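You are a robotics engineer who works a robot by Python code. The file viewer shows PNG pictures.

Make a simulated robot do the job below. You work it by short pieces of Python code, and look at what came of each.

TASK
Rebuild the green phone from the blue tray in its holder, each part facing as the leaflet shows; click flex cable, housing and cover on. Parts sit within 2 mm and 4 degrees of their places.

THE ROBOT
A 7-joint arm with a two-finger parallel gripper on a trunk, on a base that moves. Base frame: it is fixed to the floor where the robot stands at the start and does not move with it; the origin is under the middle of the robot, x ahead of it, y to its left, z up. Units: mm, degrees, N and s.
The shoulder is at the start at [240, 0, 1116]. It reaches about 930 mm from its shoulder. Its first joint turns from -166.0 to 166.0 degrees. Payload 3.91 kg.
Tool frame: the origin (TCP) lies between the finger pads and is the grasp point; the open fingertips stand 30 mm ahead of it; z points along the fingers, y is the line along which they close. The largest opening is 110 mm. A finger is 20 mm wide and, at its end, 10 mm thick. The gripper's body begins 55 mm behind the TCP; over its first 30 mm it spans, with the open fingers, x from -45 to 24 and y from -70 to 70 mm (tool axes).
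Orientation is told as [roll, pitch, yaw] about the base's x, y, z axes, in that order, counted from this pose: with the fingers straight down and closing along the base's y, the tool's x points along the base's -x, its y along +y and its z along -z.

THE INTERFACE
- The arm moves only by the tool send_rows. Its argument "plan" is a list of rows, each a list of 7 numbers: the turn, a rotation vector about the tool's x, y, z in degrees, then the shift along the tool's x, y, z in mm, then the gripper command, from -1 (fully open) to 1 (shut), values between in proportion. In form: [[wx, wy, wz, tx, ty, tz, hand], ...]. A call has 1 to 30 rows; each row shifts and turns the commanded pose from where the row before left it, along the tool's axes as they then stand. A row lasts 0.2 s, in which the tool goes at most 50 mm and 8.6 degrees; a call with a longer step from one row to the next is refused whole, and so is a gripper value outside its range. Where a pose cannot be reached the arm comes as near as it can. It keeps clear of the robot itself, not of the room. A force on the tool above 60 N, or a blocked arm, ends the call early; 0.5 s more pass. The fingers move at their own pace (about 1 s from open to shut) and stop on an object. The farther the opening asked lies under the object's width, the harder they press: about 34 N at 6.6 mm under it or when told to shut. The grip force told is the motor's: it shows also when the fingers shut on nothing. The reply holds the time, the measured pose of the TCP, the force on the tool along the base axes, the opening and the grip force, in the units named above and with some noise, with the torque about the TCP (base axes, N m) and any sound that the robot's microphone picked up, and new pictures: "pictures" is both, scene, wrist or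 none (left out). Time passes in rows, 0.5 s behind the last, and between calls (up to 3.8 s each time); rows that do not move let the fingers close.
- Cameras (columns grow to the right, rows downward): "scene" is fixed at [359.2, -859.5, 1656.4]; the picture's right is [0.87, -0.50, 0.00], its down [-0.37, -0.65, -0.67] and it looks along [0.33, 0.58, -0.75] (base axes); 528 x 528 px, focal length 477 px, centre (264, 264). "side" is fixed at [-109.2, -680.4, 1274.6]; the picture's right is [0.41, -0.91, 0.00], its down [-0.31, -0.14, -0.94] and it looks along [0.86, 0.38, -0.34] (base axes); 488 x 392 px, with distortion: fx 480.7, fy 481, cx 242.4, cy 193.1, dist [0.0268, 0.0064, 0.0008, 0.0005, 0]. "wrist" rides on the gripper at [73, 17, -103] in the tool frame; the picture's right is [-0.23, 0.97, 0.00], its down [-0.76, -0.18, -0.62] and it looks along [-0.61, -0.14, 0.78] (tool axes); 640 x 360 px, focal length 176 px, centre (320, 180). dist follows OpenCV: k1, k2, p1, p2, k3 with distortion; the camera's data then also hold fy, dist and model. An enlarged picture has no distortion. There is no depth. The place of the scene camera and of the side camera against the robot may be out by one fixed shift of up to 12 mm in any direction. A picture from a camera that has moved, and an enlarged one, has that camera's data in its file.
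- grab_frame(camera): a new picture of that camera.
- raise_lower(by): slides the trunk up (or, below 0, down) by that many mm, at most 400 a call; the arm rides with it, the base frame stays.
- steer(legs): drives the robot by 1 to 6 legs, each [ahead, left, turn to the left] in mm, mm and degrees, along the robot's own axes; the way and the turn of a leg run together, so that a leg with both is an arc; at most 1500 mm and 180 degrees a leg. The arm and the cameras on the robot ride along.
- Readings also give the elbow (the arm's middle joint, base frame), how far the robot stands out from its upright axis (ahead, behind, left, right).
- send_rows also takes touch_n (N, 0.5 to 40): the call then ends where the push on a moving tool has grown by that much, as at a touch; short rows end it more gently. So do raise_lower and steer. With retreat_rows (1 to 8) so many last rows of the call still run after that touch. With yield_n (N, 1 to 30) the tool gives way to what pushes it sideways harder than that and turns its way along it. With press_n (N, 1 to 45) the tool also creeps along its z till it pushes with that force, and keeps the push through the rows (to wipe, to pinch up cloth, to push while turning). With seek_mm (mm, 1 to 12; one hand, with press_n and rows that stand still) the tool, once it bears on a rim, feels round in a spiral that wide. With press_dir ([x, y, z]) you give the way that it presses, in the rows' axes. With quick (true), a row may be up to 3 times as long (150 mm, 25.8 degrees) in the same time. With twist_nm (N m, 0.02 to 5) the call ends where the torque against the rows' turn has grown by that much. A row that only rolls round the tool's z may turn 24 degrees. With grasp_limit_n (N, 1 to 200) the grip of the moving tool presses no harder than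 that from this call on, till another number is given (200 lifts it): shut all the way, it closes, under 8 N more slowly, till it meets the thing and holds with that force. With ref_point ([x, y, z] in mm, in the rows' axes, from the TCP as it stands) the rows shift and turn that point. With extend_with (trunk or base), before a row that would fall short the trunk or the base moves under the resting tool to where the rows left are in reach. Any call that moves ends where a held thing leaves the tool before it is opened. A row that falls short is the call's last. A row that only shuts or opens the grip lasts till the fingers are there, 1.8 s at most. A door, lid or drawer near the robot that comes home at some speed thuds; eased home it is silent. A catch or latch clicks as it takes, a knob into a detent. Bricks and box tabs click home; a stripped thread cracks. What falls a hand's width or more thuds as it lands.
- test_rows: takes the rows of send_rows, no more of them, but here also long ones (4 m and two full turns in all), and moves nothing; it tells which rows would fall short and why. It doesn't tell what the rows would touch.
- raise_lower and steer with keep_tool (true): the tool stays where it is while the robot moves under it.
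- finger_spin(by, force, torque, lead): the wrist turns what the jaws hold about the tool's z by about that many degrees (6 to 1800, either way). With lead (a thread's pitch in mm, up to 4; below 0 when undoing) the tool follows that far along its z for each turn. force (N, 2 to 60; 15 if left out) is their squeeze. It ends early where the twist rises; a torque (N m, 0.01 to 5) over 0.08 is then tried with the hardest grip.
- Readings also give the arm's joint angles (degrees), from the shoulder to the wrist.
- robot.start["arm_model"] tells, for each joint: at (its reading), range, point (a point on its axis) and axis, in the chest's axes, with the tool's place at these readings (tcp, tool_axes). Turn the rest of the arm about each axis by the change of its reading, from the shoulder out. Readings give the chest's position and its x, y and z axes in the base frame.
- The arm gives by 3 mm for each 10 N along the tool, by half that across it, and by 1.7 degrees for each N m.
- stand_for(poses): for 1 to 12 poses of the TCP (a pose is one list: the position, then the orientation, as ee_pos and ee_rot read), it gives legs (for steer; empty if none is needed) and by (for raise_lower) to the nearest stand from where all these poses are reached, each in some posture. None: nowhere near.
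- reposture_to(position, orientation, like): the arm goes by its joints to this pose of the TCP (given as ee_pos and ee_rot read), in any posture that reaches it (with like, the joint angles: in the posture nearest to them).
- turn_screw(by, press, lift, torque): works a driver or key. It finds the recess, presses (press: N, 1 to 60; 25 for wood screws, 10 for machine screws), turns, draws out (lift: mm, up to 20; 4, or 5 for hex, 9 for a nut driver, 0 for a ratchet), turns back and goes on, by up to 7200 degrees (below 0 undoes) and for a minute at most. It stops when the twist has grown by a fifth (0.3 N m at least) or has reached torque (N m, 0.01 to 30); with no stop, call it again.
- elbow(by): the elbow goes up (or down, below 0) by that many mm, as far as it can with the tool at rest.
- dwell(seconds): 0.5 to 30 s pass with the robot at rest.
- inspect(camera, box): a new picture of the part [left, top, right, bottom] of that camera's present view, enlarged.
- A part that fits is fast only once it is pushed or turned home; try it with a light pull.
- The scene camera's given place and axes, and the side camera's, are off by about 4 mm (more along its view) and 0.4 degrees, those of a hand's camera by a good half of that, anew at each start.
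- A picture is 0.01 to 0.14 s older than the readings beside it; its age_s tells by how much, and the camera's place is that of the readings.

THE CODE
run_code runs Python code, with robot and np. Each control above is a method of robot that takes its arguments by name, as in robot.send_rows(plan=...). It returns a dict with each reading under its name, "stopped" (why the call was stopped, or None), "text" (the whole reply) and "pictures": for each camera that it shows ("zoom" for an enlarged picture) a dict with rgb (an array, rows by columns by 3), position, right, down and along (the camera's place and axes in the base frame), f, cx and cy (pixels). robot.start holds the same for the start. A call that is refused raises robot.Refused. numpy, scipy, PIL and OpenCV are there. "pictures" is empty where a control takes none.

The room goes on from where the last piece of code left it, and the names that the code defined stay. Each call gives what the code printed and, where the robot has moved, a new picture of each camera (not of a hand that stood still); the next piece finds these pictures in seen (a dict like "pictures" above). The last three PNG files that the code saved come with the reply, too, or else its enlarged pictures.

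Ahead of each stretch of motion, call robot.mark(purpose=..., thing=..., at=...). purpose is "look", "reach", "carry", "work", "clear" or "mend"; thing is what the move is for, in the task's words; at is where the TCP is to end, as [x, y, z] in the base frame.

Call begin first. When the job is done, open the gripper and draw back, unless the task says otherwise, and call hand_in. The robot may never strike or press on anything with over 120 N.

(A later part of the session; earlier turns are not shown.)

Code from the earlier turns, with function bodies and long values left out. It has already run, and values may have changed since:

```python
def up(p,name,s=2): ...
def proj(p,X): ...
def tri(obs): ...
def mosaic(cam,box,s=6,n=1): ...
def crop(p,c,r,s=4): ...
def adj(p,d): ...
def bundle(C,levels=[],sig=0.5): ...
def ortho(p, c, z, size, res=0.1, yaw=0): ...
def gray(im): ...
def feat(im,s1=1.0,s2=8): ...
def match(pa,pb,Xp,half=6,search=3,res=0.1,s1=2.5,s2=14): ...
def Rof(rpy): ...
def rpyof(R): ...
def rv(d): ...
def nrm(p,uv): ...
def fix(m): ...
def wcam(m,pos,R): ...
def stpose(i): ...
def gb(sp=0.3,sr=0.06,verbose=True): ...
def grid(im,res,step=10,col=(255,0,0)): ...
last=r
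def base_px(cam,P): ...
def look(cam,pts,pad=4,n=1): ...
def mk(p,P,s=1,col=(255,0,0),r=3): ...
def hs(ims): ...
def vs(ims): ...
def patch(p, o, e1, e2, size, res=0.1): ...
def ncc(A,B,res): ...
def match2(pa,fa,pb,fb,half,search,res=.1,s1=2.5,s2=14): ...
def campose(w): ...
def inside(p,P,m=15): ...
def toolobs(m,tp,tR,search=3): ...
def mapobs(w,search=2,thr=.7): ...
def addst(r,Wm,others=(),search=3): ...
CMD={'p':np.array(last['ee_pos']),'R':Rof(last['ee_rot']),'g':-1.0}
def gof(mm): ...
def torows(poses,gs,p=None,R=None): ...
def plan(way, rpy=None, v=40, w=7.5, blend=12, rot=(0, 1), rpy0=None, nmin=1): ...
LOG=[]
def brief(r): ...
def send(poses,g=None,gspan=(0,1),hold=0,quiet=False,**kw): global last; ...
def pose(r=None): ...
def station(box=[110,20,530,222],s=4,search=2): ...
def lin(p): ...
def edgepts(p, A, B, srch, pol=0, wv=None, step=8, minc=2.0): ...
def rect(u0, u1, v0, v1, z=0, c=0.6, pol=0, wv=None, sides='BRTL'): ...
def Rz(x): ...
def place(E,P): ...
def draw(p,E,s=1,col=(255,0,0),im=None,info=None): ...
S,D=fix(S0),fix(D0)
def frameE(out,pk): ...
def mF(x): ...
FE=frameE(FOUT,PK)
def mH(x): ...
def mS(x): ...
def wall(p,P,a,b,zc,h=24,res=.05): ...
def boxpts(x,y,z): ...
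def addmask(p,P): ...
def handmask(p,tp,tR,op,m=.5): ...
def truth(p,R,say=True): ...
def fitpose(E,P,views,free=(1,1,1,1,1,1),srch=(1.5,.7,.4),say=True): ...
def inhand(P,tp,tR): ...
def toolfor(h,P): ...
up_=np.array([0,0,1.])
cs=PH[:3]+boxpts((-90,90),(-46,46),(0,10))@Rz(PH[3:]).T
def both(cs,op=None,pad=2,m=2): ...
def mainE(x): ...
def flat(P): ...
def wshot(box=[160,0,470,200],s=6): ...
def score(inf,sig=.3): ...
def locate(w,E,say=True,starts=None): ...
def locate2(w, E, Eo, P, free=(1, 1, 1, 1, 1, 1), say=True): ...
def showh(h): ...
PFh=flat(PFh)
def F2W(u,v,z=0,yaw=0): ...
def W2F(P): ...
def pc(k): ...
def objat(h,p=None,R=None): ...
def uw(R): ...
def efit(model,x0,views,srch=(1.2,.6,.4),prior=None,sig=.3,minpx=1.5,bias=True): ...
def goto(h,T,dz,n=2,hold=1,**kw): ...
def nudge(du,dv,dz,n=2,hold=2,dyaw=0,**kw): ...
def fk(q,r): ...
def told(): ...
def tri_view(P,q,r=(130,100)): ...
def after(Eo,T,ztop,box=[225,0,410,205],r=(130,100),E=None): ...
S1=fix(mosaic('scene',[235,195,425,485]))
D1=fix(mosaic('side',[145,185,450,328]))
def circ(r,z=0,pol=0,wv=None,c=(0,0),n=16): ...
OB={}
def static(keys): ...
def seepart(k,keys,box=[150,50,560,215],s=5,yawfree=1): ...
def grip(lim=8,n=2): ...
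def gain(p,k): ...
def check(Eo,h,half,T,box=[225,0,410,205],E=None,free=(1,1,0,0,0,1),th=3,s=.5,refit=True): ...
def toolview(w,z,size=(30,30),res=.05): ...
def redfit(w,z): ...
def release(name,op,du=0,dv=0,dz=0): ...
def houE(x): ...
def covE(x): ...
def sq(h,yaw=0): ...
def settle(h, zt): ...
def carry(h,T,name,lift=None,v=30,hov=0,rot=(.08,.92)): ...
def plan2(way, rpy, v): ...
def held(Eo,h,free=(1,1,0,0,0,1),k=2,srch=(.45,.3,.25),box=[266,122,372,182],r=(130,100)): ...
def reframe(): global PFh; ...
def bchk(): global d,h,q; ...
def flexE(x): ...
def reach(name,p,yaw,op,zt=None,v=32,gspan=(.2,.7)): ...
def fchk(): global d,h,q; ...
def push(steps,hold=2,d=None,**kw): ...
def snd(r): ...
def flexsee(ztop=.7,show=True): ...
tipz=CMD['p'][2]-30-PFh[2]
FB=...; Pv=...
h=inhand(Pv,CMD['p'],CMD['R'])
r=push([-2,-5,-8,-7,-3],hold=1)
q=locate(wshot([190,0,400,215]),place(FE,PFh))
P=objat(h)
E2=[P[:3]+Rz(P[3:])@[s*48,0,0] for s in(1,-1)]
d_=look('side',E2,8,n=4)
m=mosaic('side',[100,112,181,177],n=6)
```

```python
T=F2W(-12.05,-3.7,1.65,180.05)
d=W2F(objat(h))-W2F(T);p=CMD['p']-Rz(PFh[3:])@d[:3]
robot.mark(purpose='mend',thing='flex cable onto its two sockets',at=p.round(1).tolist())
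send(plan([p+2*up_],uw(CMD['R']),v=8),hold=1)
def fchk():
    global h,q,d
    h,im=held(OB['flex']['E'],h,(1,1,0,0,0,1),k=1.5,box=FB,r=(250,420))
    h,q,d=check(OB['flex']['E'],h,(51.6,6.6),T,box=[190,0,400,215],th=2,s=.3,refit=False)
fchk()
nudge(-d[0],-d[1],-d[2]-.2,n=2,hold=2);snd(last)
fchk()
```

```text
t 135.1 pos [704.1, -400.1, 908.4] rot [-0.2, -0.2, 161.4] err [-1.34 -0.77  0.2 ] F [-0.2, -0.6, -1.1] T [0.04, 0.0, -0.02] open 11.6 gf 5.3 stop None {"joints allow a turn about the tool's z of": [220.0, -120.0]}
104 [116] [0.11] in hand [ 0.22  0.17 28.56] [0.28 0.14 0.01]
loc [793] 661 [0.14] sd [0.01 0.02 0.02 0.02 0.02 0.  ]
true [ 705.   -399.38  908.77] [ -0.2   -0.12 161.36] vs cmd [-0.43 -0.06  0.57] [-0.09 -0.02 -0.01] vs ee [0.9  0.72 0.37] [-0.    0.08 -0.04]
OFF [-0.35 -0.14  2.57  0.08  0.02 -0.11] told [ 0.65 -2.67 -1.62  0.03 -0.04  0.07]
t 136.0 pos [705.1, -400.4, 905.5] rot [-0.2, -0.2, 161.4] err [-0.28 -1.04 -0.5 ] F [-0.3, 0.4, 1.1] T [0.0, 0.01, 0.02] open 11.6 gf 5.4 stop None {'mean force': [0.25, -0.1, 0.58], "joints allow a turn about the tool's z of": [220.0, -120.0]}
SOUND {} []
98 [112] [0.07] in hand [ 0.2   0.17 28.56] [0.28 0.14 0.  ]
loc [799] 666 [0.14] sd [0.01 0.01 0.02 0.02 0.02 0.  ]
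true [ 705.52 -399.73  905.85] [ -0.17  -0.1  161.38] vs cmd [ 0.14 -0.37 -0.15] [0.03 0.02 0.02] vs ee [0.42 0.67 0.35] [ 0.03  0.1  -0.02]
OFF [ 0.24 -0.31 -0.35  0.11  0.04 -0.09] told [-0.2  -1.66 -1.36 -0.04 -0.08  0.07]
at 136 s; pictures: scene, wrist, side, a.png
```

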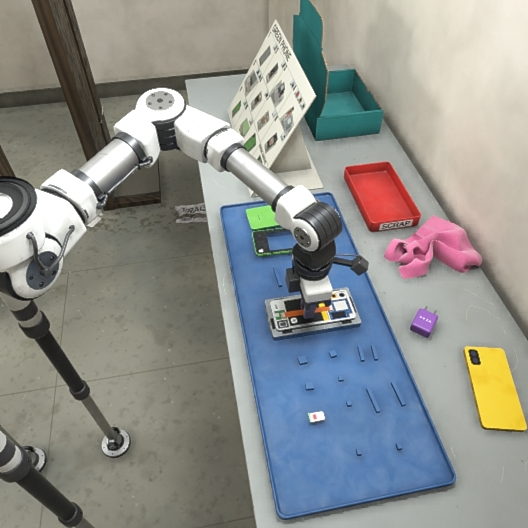

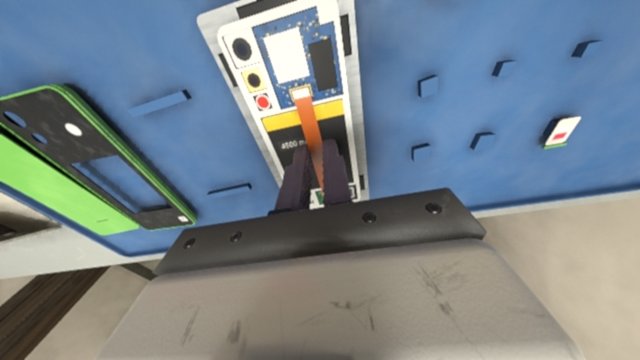

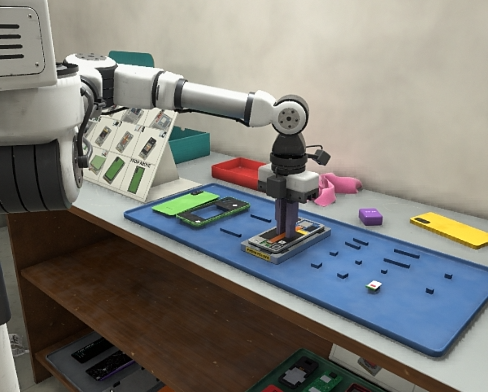

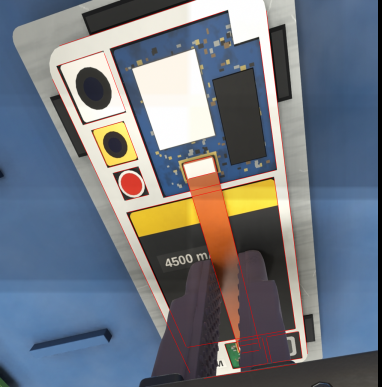

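```python
print(CMD); print(last['text'] if 'text' in last else last.keys())
w=robot.grab_frame(camera='wrist')['pictures']['wrist']
from PIL import Image
Image.fromarray(w['rgb']).resize((1280,720),Image.LANCZOS).save('a.png')
```

```text
{'p': array([ 705.52, -399.73,  905.85]), 'R': array([[ 0.95, -0.32, -0.  ],
       [-0.32, -0.95,  0.  ],
       [-0.  , -0.  , -1.  ]]), 'g': 1.0}
time: 136.0
ee_pos: [705.1, -400.4, 905.5]
ee_rot: [-0.2, -0.2, 161.4]
ft_force: [-0.3, 0.4, 1.1]
mean force: [0.25, -0.1, 0.58]
wrist_torque: [0.0, 0.01, 0.02]
opening: 11.6
gripper_force: 5.4
joint angles: [-53.0, 98.5, 96.9, 110.6, 84.3, 80.9, -56.7]
elbow: [583.4, -66.2, 1162.3]
joints allow a turn about the tool's z of: [220.0, -120.0]
trunk travel left (down, up): [-631.0, 51.0]
robot x, y, heading: [43.3, -160.1, -18.8]
stands out: [808.0, 340.0, 340.0, 340.0]
chest position: [172.9, -206.7, 1116.5]
chest axes: [[0.947, -0.3211, 0.0001], [0.3211, 0.947, 0.0], [-0.0001, 0.0, 1.0]]
at 136 s; pictures: a.png
```

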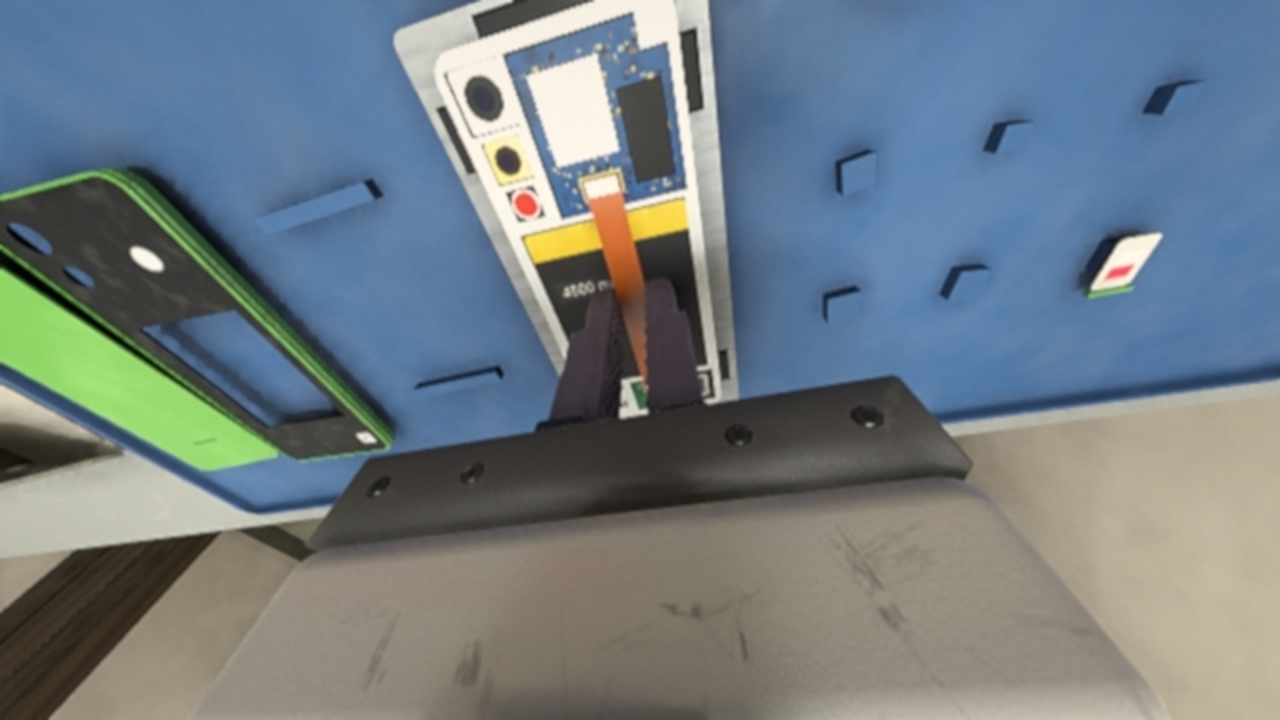

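```python
Image.new('RGB',(8,8)).save('a.png')
```

```text
at 136 s; pictures: a.png
```

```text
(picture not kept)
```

```python
Image.new('RGB',(8,8)).save('a.png')
```

```text
at 136 s; pictures: a.png
```

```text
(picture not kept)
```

```python
r=release('flex cable',17);snd(r)
Pv=flexsee(1.6)
```

```text
t 137.0 pos [705.1, -400.4, 905.5] rot [-0.2, -0.2, 161.4] err [-0.42 -0.67 -0.35] F [0.3, -0.3, 0.5] T [-0.05, 0.03, -0.02] open 16.6 gf 0.0 stop None {'mean force': [0.1, 0.16, 0.14], "joints allow a turn about the tool's z of": [220.0, -120.0]}
SOUND {} []
pose [ 718.09 -399.82  875.93   -0.      0.02  -18.55] [271, 199] [0.11, 0.11] sd [0.02 0.01 0.02 0.02 0.01 0.01]
frame moved [-0.02 -0.02 -0.06 -0.    0.02  0.02]
flex off [ 0.3  -0.19  0.01  0.1  -0.03 -0.14] top 1.61 tips [-12.02  -3.9   -0.1 ]
at 137 s; pictures: scene, wrist, side, b.png
```

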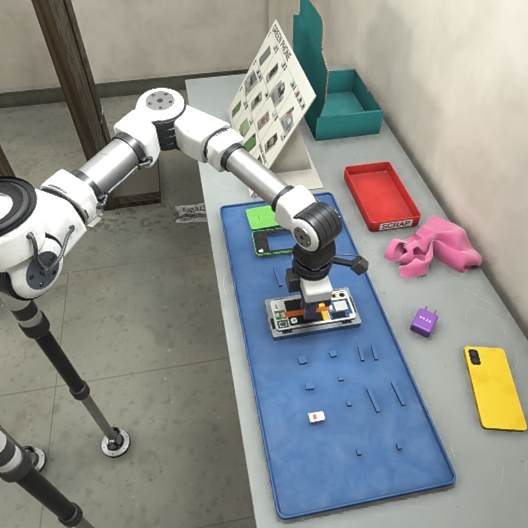

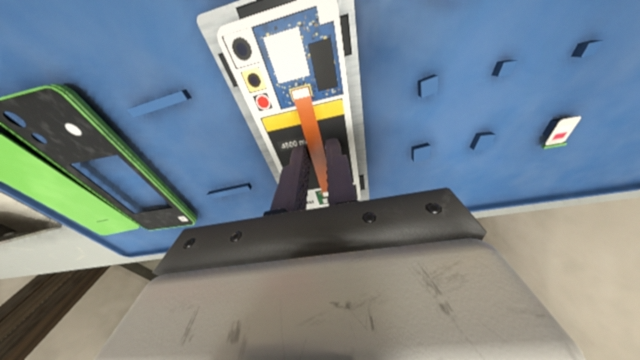

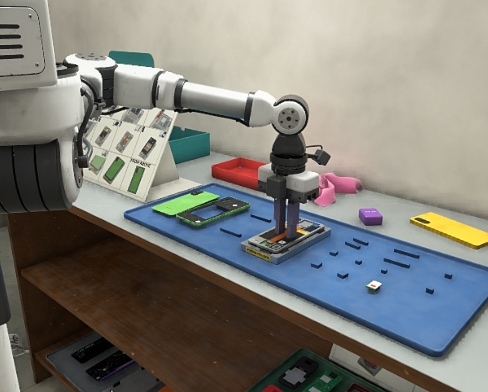

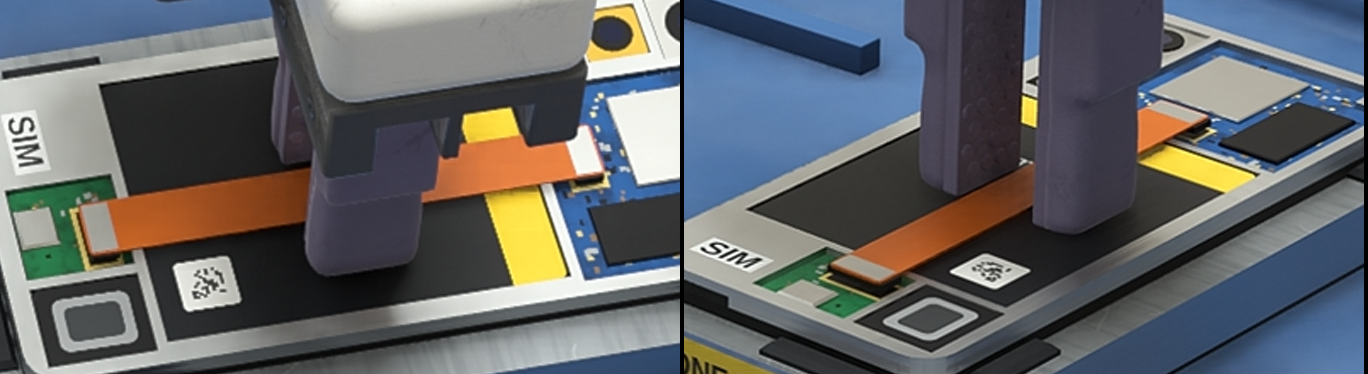

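```python
c=F2W(-12.1,-3.75,0)[:3]
robot.mark(purpose='work',thing='flex cable',at=(c+[0,0,30.4]).round(1).tolist())
p0=CMD['p'].copy();R=Rof([0,0,161.4]);g=CMD['g']
ps=[(p0+up_*3,R),(c+up_*36,R),(c+up_*36.5,R),(c+up_*36,R),(c+up_*35,R),(c+up_*34,R)]
r=send(ps,[g,g,1,1,1,1],grasp_limit_n=20);snd(r)
r=push([1.5,1.5,1.5,1.5,1.5,1.5],hold=3);snd(r);print(r['text'])
v=both(cs);up(hs([crop(m,proj(m,c),(200,110),1.7)['rgb'] for m in v]),'b.png',1)
Pv=fitpose(OB['flex']['E'],F2W(-12.1,-3.78,.5,180.15),v,(1,1,1,.3,1,1),srch=(1,.6,.4));print(W2F(Pv))
```

```text
t 139.7 pos [705.5, -399.6, 907.8] rot [-0.2, -0.2, 161.4] err [ 0.08 -0.07 -2.19] F [-0.2, -0.1, 0.3] T [0.0, -0.07, 0.04] open 0.1 gf 0.1 stop None {"joints allow a turn about the tool's z of": [220.0, -120.0]}
SOUND {} []
t 141.6 pos [705.1, -399.4, 905.7] rot [-0.1, 0.0, 161.4] err [-0.32  0.13  4.71] F [0.4, 1.5, 11.1] T [0.07, 0.04, -0.02] open 0.1 gf 0.1 stop None {'mean force': [-0.19, 1.19, 11.67], "joints allow a turn about the tool's z of": [220.0, -120.0]}
SOUND {} []
time: 141.6
ee_pos: [705.1, -399.4, 905.7]
ee_rot: [-0.1, 0.0, 161.4]
ft_force: [0.4, 1.5, 11.1]
mean force: [-0.19, 1.19, 11.67]
wrist_torque: [0.07, 0.04, -0.02]
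opening: 0.1
gripper_force: 0.1
joint angles: [-53.0, 98.5, 96.9, 110.6, 84.5, 80.8, -56.7]
elbow: [582.5, -66.4, 1166.8]
joints allow a turn about the tool's z of: [220.0, -120.0]
trunk travel left (down, up): [-631.0, 51.0]
robot x, y, heading: [43.2, -160.1, -18.8]
stands out: [808.0, 340.0, 340.0, 340.0]
chest position: [172.6, -205.4, 1115.0]
chest axes: [[0.947, -0.3211, 0.0009], [0.3211, 0.947, -0.0001], [-0.0008, 0.0004, 1.0]]
pose [ 705.49 -399.97  876.39   -0.02    0.11  161.39] [40, 36] [0.19, 0.13] sd [0.06 0.04 0.05 0.24 0.05 0.06]
[-11.89  -4.15   0.4   -0.02   0.11 179.94]
at 142 s; pictures: scene, wrist, side, b.png
```

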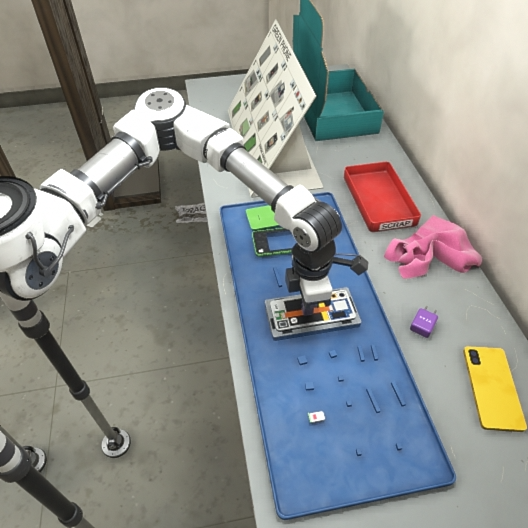

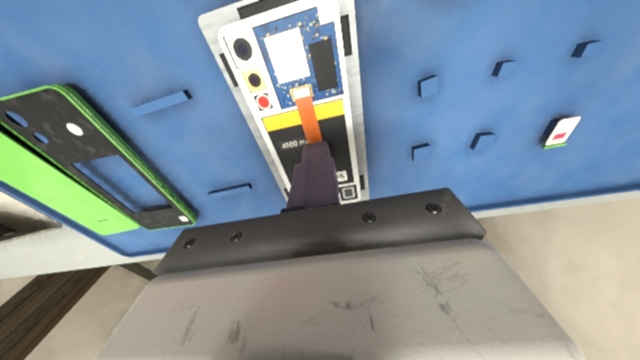

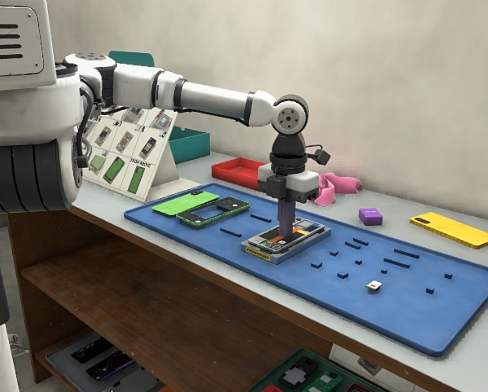

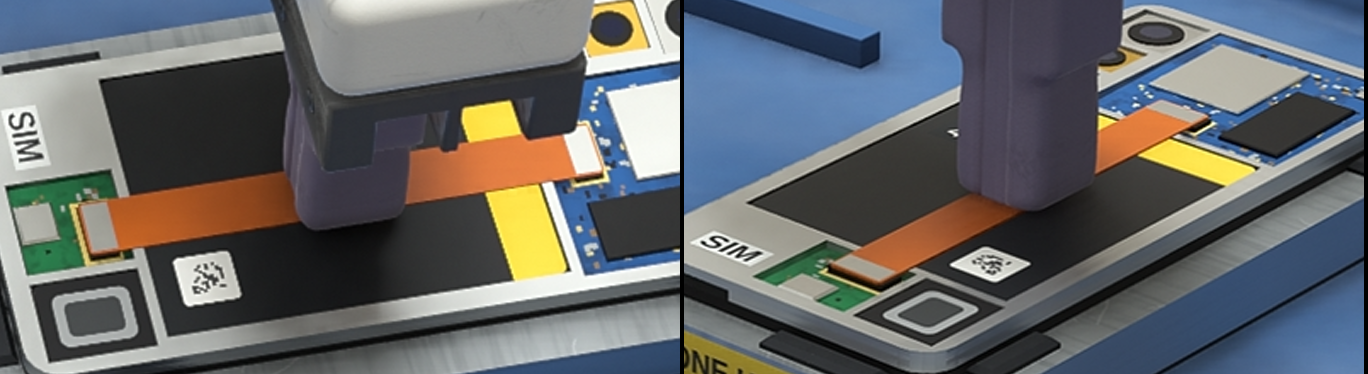

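```python
vP=v
wP=wshot([190,0,400,215])
r=push([-3,-3,-3,-1.5],hold=1);snd(r)
Pv=flexsee(1.0)
```

```text
t 142.7 pos [706.2, -400.0, 910.8] rot [-0.1, -0.1, 161.4] err [ 0.78 -0.47 -0.69] F [1.1, -1.1, 0.9] T [0.04, 0.03, -0.01] open 0.1 gf 0.1 stop None {"joints allow a turn about the tool's z of": [220.0, -120.0]}
SOUND {} []
pose [ 718.1  -399.84  875.94   -0.      0.02  -18.55] [275, 230] [0.12, 0.1] sd [0.02 0.01 0.02 0.02 0.01 0.01]
frame moved [ 0.01 -0.01 -0.06 -0.    0.02  0.  ]
flex off [ 0.41  0.37  0.66 -0.12  0.01 -0.12] top 1.66 tips [-11.77  -3.37   5.66]
at 143 s; pictures: scene, wrist, side, b.png
```

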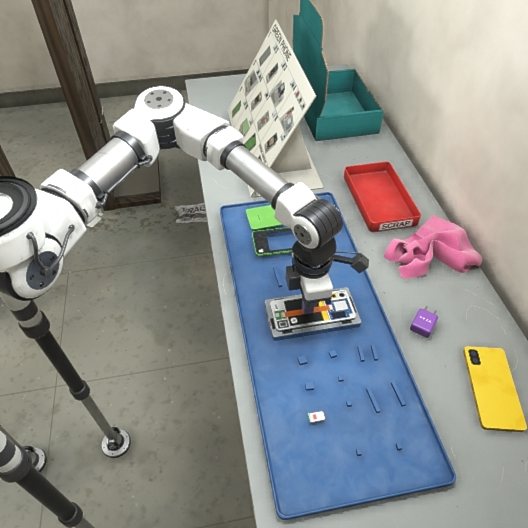

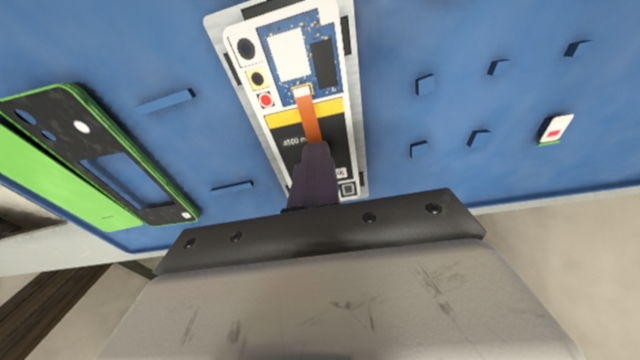

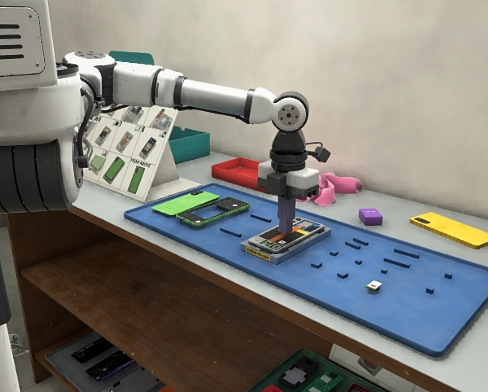

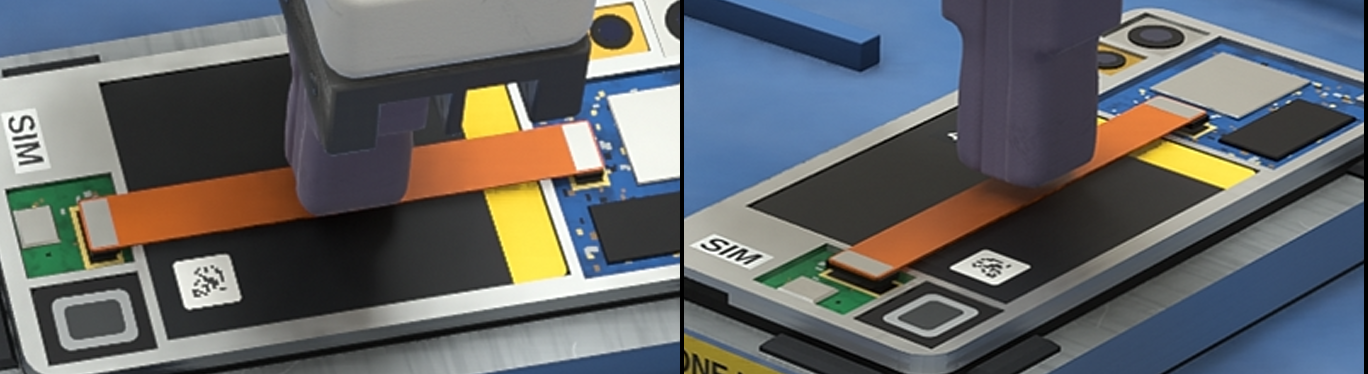

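```python
vU=both(cs)
rows=[]
for vv in (vP,vU):
    rows.append(hs([crop(gain(m,1.6),proj(m,F2W(u,-3.78,-1)[:3]),(36,36),5)['rgb'] for m in vv for u in(-60,36)]))
up(vs(rows),'a.png',1)
wU=wshot([190,0,400,215])
up(hs([crop(m,proj(m,F2W(36,-3.78,-1)[:3]),(110,100),3)['rgb'] for m in (wcam(wP,CMD['p']-up_*5.3,CMD['R']),wU)]),'b.png',1)
for e in LOG[-40:]:
    print(e[2]['time'],W2F(np.r_[e[0],0,0,0])[:3].round(1),W2F(np.r_[e[2]['ee_pos'],0,0,0])[:3].round(1),e[2]['ft_force'],e[2].get('mean force'),e[2]['opening'])
```

```text
78.2 [-67.   -1.1  29.9] [-68.2  -1.3  30. ] [-0.3, -0.4, 2.1] [0.23, 0.02, 2.36] 20.6
78.9 [-67.   -1.1  30.2] [-68.2  -0.8  30. ] [-0.7, -0.5, 1.8] [0.19, -1.07, 3.18] 20.6
79.9 [-67.   -1.5  29.8] [-67.8  -1.5  28.9] [-0.4, -2.2, 2.2] [-0.56, -1.3, 2.41] 26.5
83.5 [ -48.7 -278.    10.4] [ -49.1 -278.2   10.3] [0.5, -1.0, 0.6] None 69.7
84.9 [ -48.4 -278.3   10.2] [ -49.1 -278.2   10.4] [0.8, 0.0, -0.5] [0.11, 0.05, -0.15] 61.6
90.9 [-13.4   1.   35. ] [-15.    2.   33.7] [0.3, 0.4, -0.6] None 61.6
91.9 [-13.5   1.1  30.5] [-14.1  -0.3  30.1] [-0.3, -0.4, -1.9] None 61.6
92.7 [-13.8   0.7  30.4] [-14.1  -0.3  30.1] [0.6, -0.1, 0.5] [-0.1, -0.05, -0.4] 68.9
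96.2 [  64.6 -141.    18.2] [  65.2 -142.2   16.8] [0.9, 0.0, -0.2] None 30.2
97.8 [  64.7 -140.6    9.3] [  64.8 -142.4    9.7] [-1.2, 0.1, 0.2] [-0.25, 0.03, 0.1] 20.8
98.5 [  65.  -140.7    9.1] [  64.4 -141.4    9.6] [-0.2, 0.7, 0.3] [-0.48, 0.15, 0.02] 20.8
99.9 [  64.6 -141.2    8.9] [  64.4 -141.4    9.6] [0.0, 0.4, -0.6] [-0.1, 0.03, -0.22] 11.1
103.0 [11.1 -2.8 33.4] [ 9.4 -4.8 34.3] [-0.2, -0.2, 0.7] None 11.1
104.3 [11.2 -2.9 30. ] [10.5 -3.6 28.1] [-0.4, 0.1, -0.3] [-0.64, 0.65, 1.1] 11.1
105.3 [11.  -2.6 29.8] [10.5 -3.3 28.1] [0.4, 1.1, 3.3] [0.32, 0.49, 2.27] 17.2
107.0 [-12.1  -2.8  35.4] [-11.5  -4.4  34.6] [0.0, 0.3, 0.0] None 0.0
108.9 [-11.7  -3.4  27.7] [-11.5  -4.8  28.9] [2.2, -0.1, 6.7] [2.15, 0.03, 6.56] 0.0
110.2 [-11.9  -3.6  27.6] [-11.5  -4.8  28.8] [-0.3, 0.7, 14.0] [-0.28, 0.61, 14.06] 0.0
111.3 [-11.9  -3.6  35.3] [-12.7  -4.1  33.7] [1.0, -0.5, 0.5] None 0.0
113.6 [36.9 -2.5 29.5] [36.5 -3.3 29.6] [0.8, -0.6, 2.5] [0.1, 0.12, 1.87] 0.0
114.3 [36.7 -3.9 30.5] [36.4 -3.5 29.6] [-0.1, -0.1, 2.3] [0.49, -0.75, 2.92] 0.0
115.6 [36.3 -3.2 27.3] [36.3 -3.5 29.4] [0.9, 0.4, 8.5] [0.21, 0.18, 8.47] 0.0
117.1 [36.2 -3.4 25.8] [36.3 -3.9 29.2] [1.7, 2.7, 17.4] [0.73, 2.55, 16.56] 0.0
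118.8 [-12.3  -3.3  33.5] [-11.2  -3.5  30.9] [0.5, -0.8, -0.5] None 0.0
121.3 [-11.8  -3.1  21.6] [-12.3  -4.1  28.5] [1.0, 2.5, 19.4] [0.3, 2.9, 20.09] 0.0
122.8 [-11.9  -3.4  25.8] [-12.2  -4.4  28.3] [-0.6, 3.4, 28.3] [-0.42, 3.32, 28.66] 0.0
124.3 [-11.8  -3.7  37.1] [-12.1  -4.1  35.5] [-0.1, -1.0, -0.3] [-0.25, -0.04, 0.27] 18.9
125.6 [-59.1  -4.1  34.7] [-59.5  -5.4  33. ] [-0.4, -0.1, -0.8] None 0.0
127.7 [-59.7  -4.   25.6] [-59.1  -5.   28.6] [-0.4, 0.6, 12.1] [-0.58, 0.57, 12.1] 0.0
129.2 [-12.1  -3.9  34.7] [-12.8  -4.6  32.3] [0.2, -0.3, 0.5] None 19.2
129.9 [-11.8  -3.7  30.6] [-12.3  -5.8  30.6] [-0.1, 0.2, 0.2] None 19.2
130.7 [-12.1  -3.8  30.6] [-12.6  -5.5  29.1] [0.2, -0.5, -0.5] None 19.2
132.3 [-11.7  -4.   30. ] [-12.6  -5.3  29.3] [0.1, 0.7, 0.1] [-0.01, -0.05, 0.02] 11.6
133.8 [-11.7  -3.9  55.2] [-10.8  -5.3  53.4] [0.4, 0.6, -0.2] None 11.6
135.1 [-12.2  -3.5  32.2] [-13.2  -4.7  32.4] [-0.2, -0.6, -1.1] None 11.6
136.0 [-12.2  -3.6  30. ] [-12.1  -4.7  29.5] [-0.3, 0.4, 1.1] [0.25, -0.1, 0.58] 11.6
137.0 [-12.   -3.9  29.9] [-12.1  -4.7  29.5] [0.3, -0.3, 0.5] [0.1, 0.16, 0.14] 16.6
139.7 [-12.1  -3.7  34. ] [-12.   -3.8  31.8] [-0.2, -0.1, 0.3] None 0.1
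141.6 [-12.1  -3.7  25. ] [-12.5  -3.7  29.7] [0.4, 1.5, 11.1] [-0.19, 1.19, 11.67] 0.1
142.7 [-12.1  -3.7  35.5] [-11.2  -3.9  34.8] [1.1, -1.1, 0.9] None 0.1
at 143 s; pictures: a.png, b.png
```

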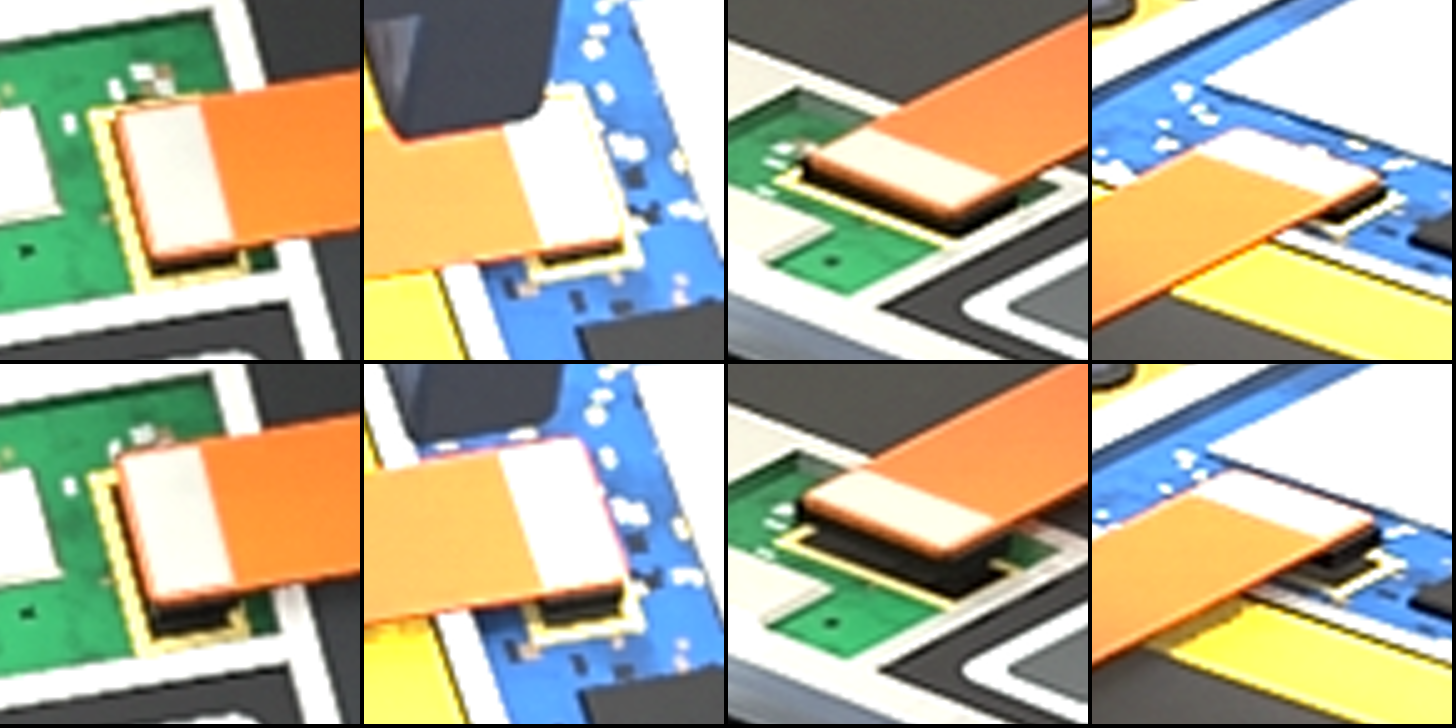

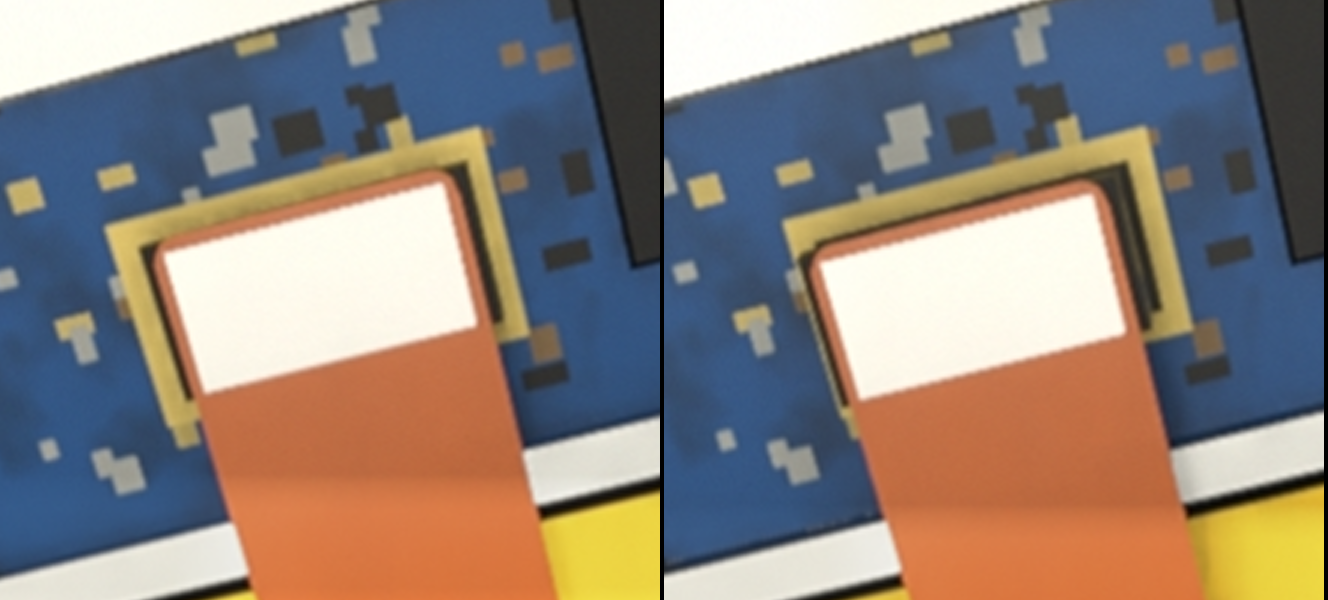

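```python
w2=wcam(wP,F2W(-12.1,-3.5,30.3)[:3],CMD['R']);w2['tp'],w2['tR']=F2W(-12.1,-3.5,30.3)[:3],CMD['R'].copy()
q=locate(w2,place(FE,PFh));print(W2F(np.r_[q['tp'],0,0,0]),rpyof(q['tR']))
print('frame under load',W2F(fitpose(FE,PFh,vP,srch=(.8,.5,.4))))
print([ (e[2]['time'],round(float(e[1][2]),0),e[2]['opening']) for e in LOG if 90<e[2]['time']<106])
print({k:(OB[k]['P'].round(1)) for k in OB})
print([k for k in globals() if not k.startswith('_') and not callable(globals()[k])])
a=robot.inspect(camera='scene',box=[228,80,300,152])['pictures']['zoom'];b=robot.inspect(camera='side',box=[84,130,164,200])['pictures']['zoom']
print(a['rgb'].shape,b['rgb'].shape)
up(a['rgb'],'a.png',2);up(b['rgb'],'b.png',2.5)
```

```text
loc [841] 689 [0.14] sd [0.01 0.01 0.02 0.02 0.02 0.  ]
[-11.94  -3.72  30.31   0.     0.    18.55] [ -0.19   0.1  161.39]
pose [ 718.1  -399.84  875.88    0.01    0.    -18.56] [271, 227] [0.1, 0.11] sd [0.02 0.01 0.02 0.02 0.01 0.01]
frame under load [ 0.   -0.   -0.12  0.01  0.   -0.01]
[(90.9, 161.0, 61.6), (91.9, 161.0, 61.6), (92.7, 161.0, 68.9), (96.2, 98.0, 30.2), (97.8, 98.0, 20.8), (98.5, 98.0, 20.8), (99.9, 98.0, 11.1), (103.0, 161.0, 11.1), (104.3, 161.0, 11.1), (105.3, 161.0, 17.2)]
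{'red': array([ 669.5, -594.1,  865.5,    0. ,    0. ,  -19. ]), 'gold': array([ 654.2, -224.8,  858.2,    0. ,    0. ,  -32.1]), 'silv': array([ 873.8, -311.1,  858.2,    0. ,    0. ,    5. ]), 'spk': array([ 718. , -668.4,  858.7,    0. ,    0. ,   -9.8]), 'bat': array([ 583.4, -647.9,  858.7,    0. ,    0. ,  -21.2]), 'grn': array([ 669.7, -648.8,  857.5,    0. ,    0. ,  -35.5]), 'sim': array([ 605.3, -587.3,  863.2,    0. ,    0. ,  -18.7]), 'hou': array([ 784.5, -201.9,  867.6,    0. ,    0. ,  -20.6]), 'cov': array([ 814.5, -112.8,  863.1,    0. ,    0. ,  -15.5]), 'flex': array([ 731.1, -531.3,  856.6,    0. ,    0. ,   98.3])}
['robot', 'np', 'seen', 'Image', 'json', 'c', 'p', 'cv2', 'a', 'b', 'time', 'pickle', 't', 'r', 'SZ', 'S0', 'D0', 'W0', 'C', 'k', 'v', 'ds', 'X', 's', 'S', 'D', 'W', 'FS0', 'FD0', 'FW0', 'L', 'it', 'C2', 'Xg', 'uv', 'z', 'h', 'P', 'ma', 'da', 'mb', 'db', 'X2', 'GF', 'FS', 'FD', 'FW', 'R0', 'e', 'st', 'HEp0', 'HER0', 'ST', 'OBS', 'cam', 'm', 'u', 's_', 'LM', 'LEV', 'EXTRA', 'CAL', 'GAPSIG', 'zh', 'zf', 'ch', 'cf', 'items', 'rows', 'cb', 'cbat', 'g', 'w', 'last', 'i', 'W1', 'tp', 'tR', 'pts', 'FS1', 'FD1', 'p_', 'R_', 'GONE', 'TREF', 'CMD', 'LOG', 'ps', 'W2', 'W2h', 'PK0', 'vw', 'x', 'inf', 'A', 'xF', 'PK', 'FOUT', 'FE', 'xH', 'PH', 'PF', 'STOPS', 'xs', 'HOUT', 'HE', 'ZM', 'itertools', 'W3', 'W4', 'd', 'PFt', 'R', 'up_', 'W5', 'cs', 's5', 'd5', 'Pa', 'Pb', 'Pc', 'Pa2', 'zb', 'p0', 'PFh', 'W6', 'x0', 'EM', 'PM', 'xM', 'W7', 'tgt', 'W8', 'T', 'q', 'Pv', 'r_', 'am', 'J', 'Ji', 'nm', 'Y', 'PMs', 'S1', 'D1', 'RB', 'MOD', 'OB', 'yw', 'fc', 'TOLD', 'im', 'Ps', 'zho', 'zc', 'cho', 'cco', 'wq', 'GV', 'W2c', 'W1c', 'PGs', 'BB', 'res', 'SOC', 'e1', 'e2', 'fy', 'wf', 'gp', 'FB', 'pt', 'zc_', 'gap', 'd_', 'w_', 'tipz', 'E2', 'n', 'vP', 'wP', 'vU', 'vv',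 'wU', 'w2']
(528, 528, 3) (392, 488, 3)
at 143 s; pictures: a.png, b.png
```

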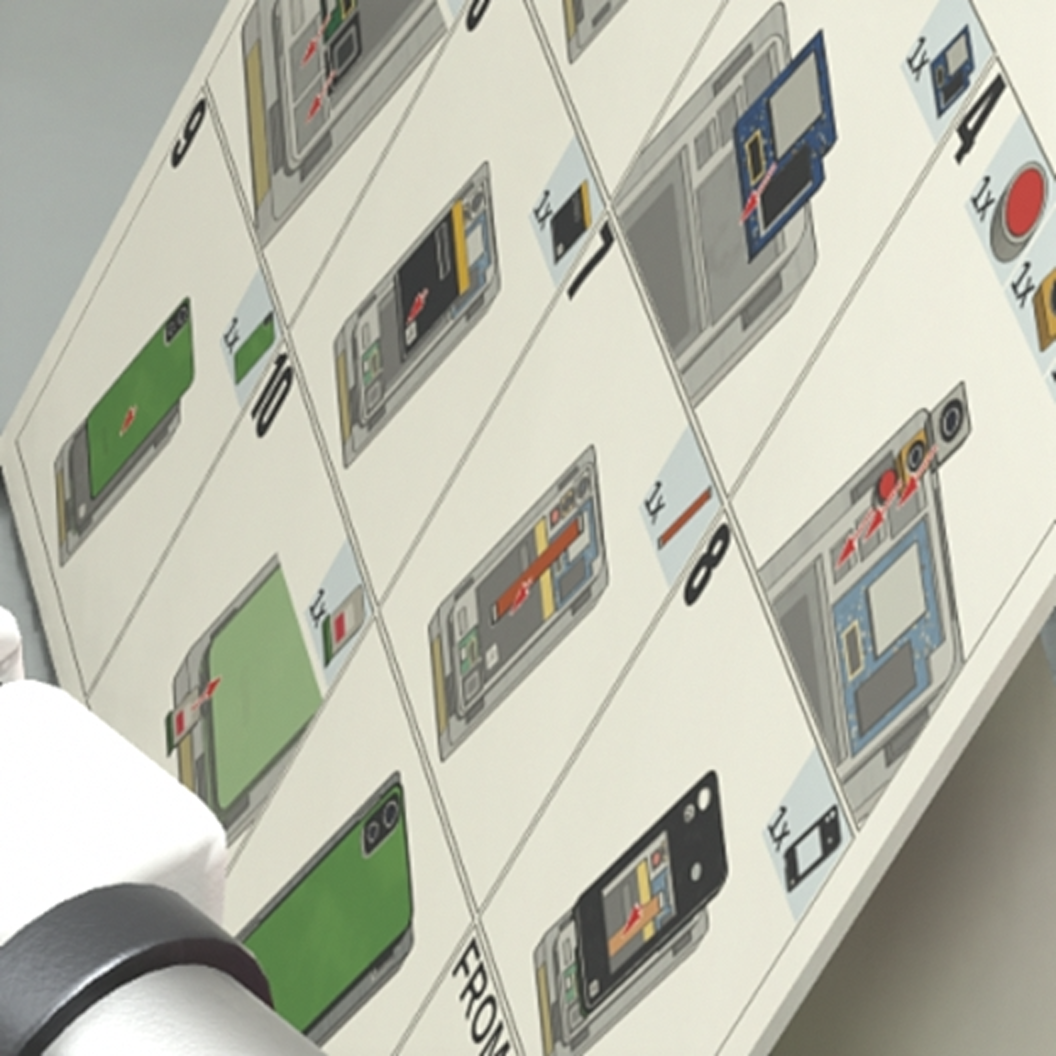

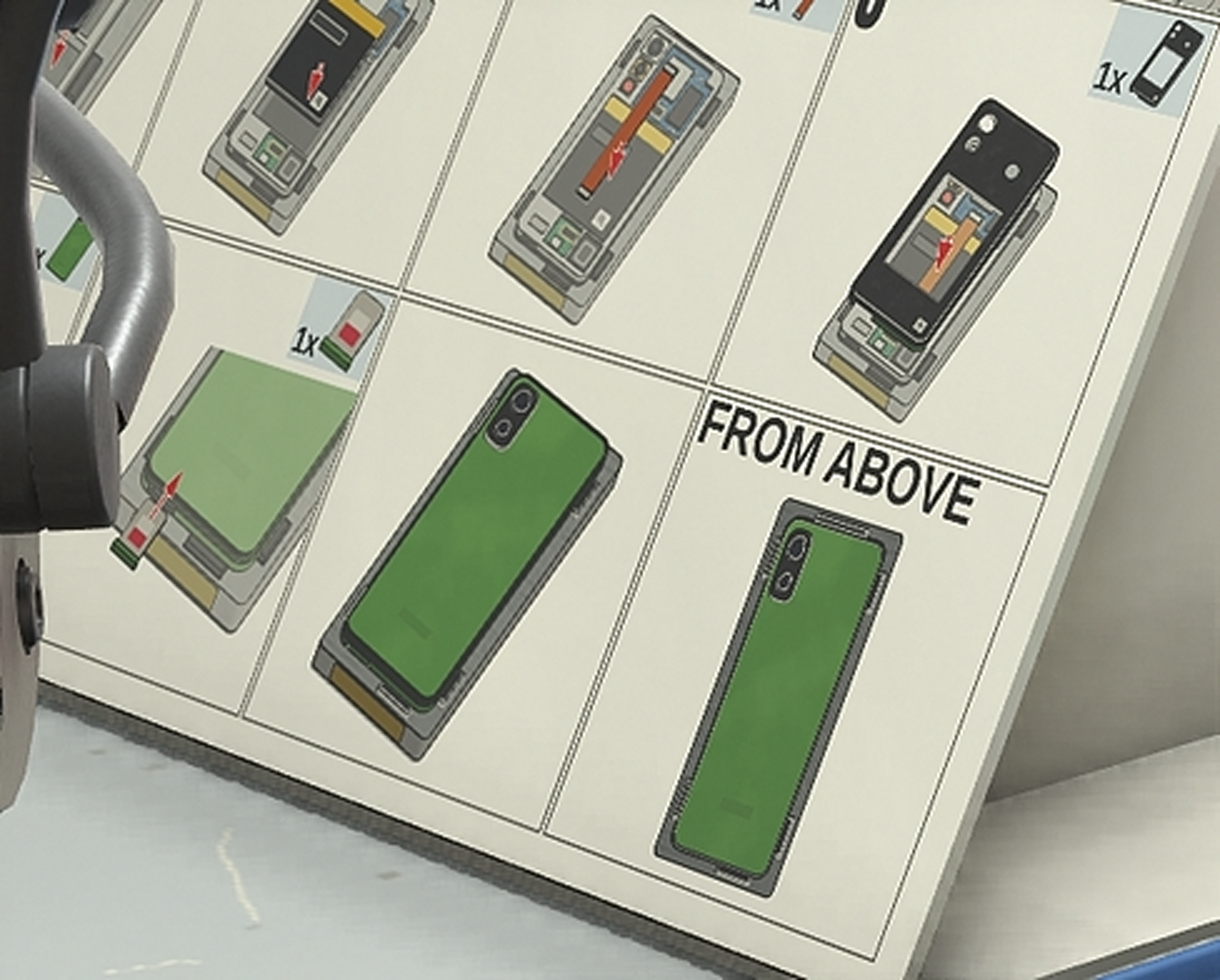

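```python
print([(e[2]['time'],int(round(float(e[1][2]))),e[2]['opening']) for e in LOG if e[2]['time']<97])
now=look('scene',[[640,-700,855],[860,-700,855],[860,-470,855],[640,-470,855]])
ims=[ortho(m,[735,-560],858,(260,240),.4,-18.6) for m in (S,S1,now)]
up(hs(ims),'a.png',1)
ims=[crop(m,proj(m,np.array([735,-550,858.])),(200,130),2)['rgb'] for m in (D,D1)]
up(hs(ims),'b.png',1)
up(crop(robot.start['pictures']['scene'],(360,390),(90,90),5)['rgb'],'c.png',1)
```

```text
[(4.6, -17, 80.2), (6.0, -17, 80.2), (7.0, -17, 71.7), (9.5, -19, 71.7), (11.0, -18, 71.7), (12.2, -19, 79.9), (14.8, -20, 53.7), (16.2, -21, 53.7), (18.7, -21, 45.7), (21.1, -19, 45.7), (21.8, -19, 45.7), (22.9, -19, 45.7), (23.6, -19, 45.7), (24.8, -19, 52.5), (27.6, -19, 19.7), (28.1, -19, 19.7), (29.5, -19, 9.4), (32.5, -19, 9.5), (33.6, -19, 9.5), (34.1, -19, 9.5), (35.1, -19, 16.3), (37.8, -32, 19.3), (39.2, -32, 11.2), (41.9, -19, 11.2), (43.0, -19, 11.2), (43.7, -19, 11.2), (44.4, -19, 11.2), (45.4, -19, 17.6), (47.7, 5, 23.6), (48.9, 5, 15.7), (51.4, -19, 15.7), (52.3, -19, 15.7), (53.7, -19, 21.6), (58.2, 80, 24.8), (59.0, 80, 24.8), (60.4, 80, 17.2), (64.0, 161, 17.2), (65.1, 161, 17.2), (66.1, 161, 24.3), (69.0, 144, 27.4), (70.4, 145, 20.6), (76.0, -19, 20.6), (77.5, -18, 20.6), (78.2, -18, 20.6), (78.9, -18, 20.6), (79.9, -18, 26.5), (83.5, -21, 69.7), (84.9, -21, 61.6), (90.9, 161, 61.6), (91.9, 161, 61.6), (92.7, 161, 68.9), (96.2, 98, 30.2)]
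at 143 s; pictures: a.png, b.png, c.png
```

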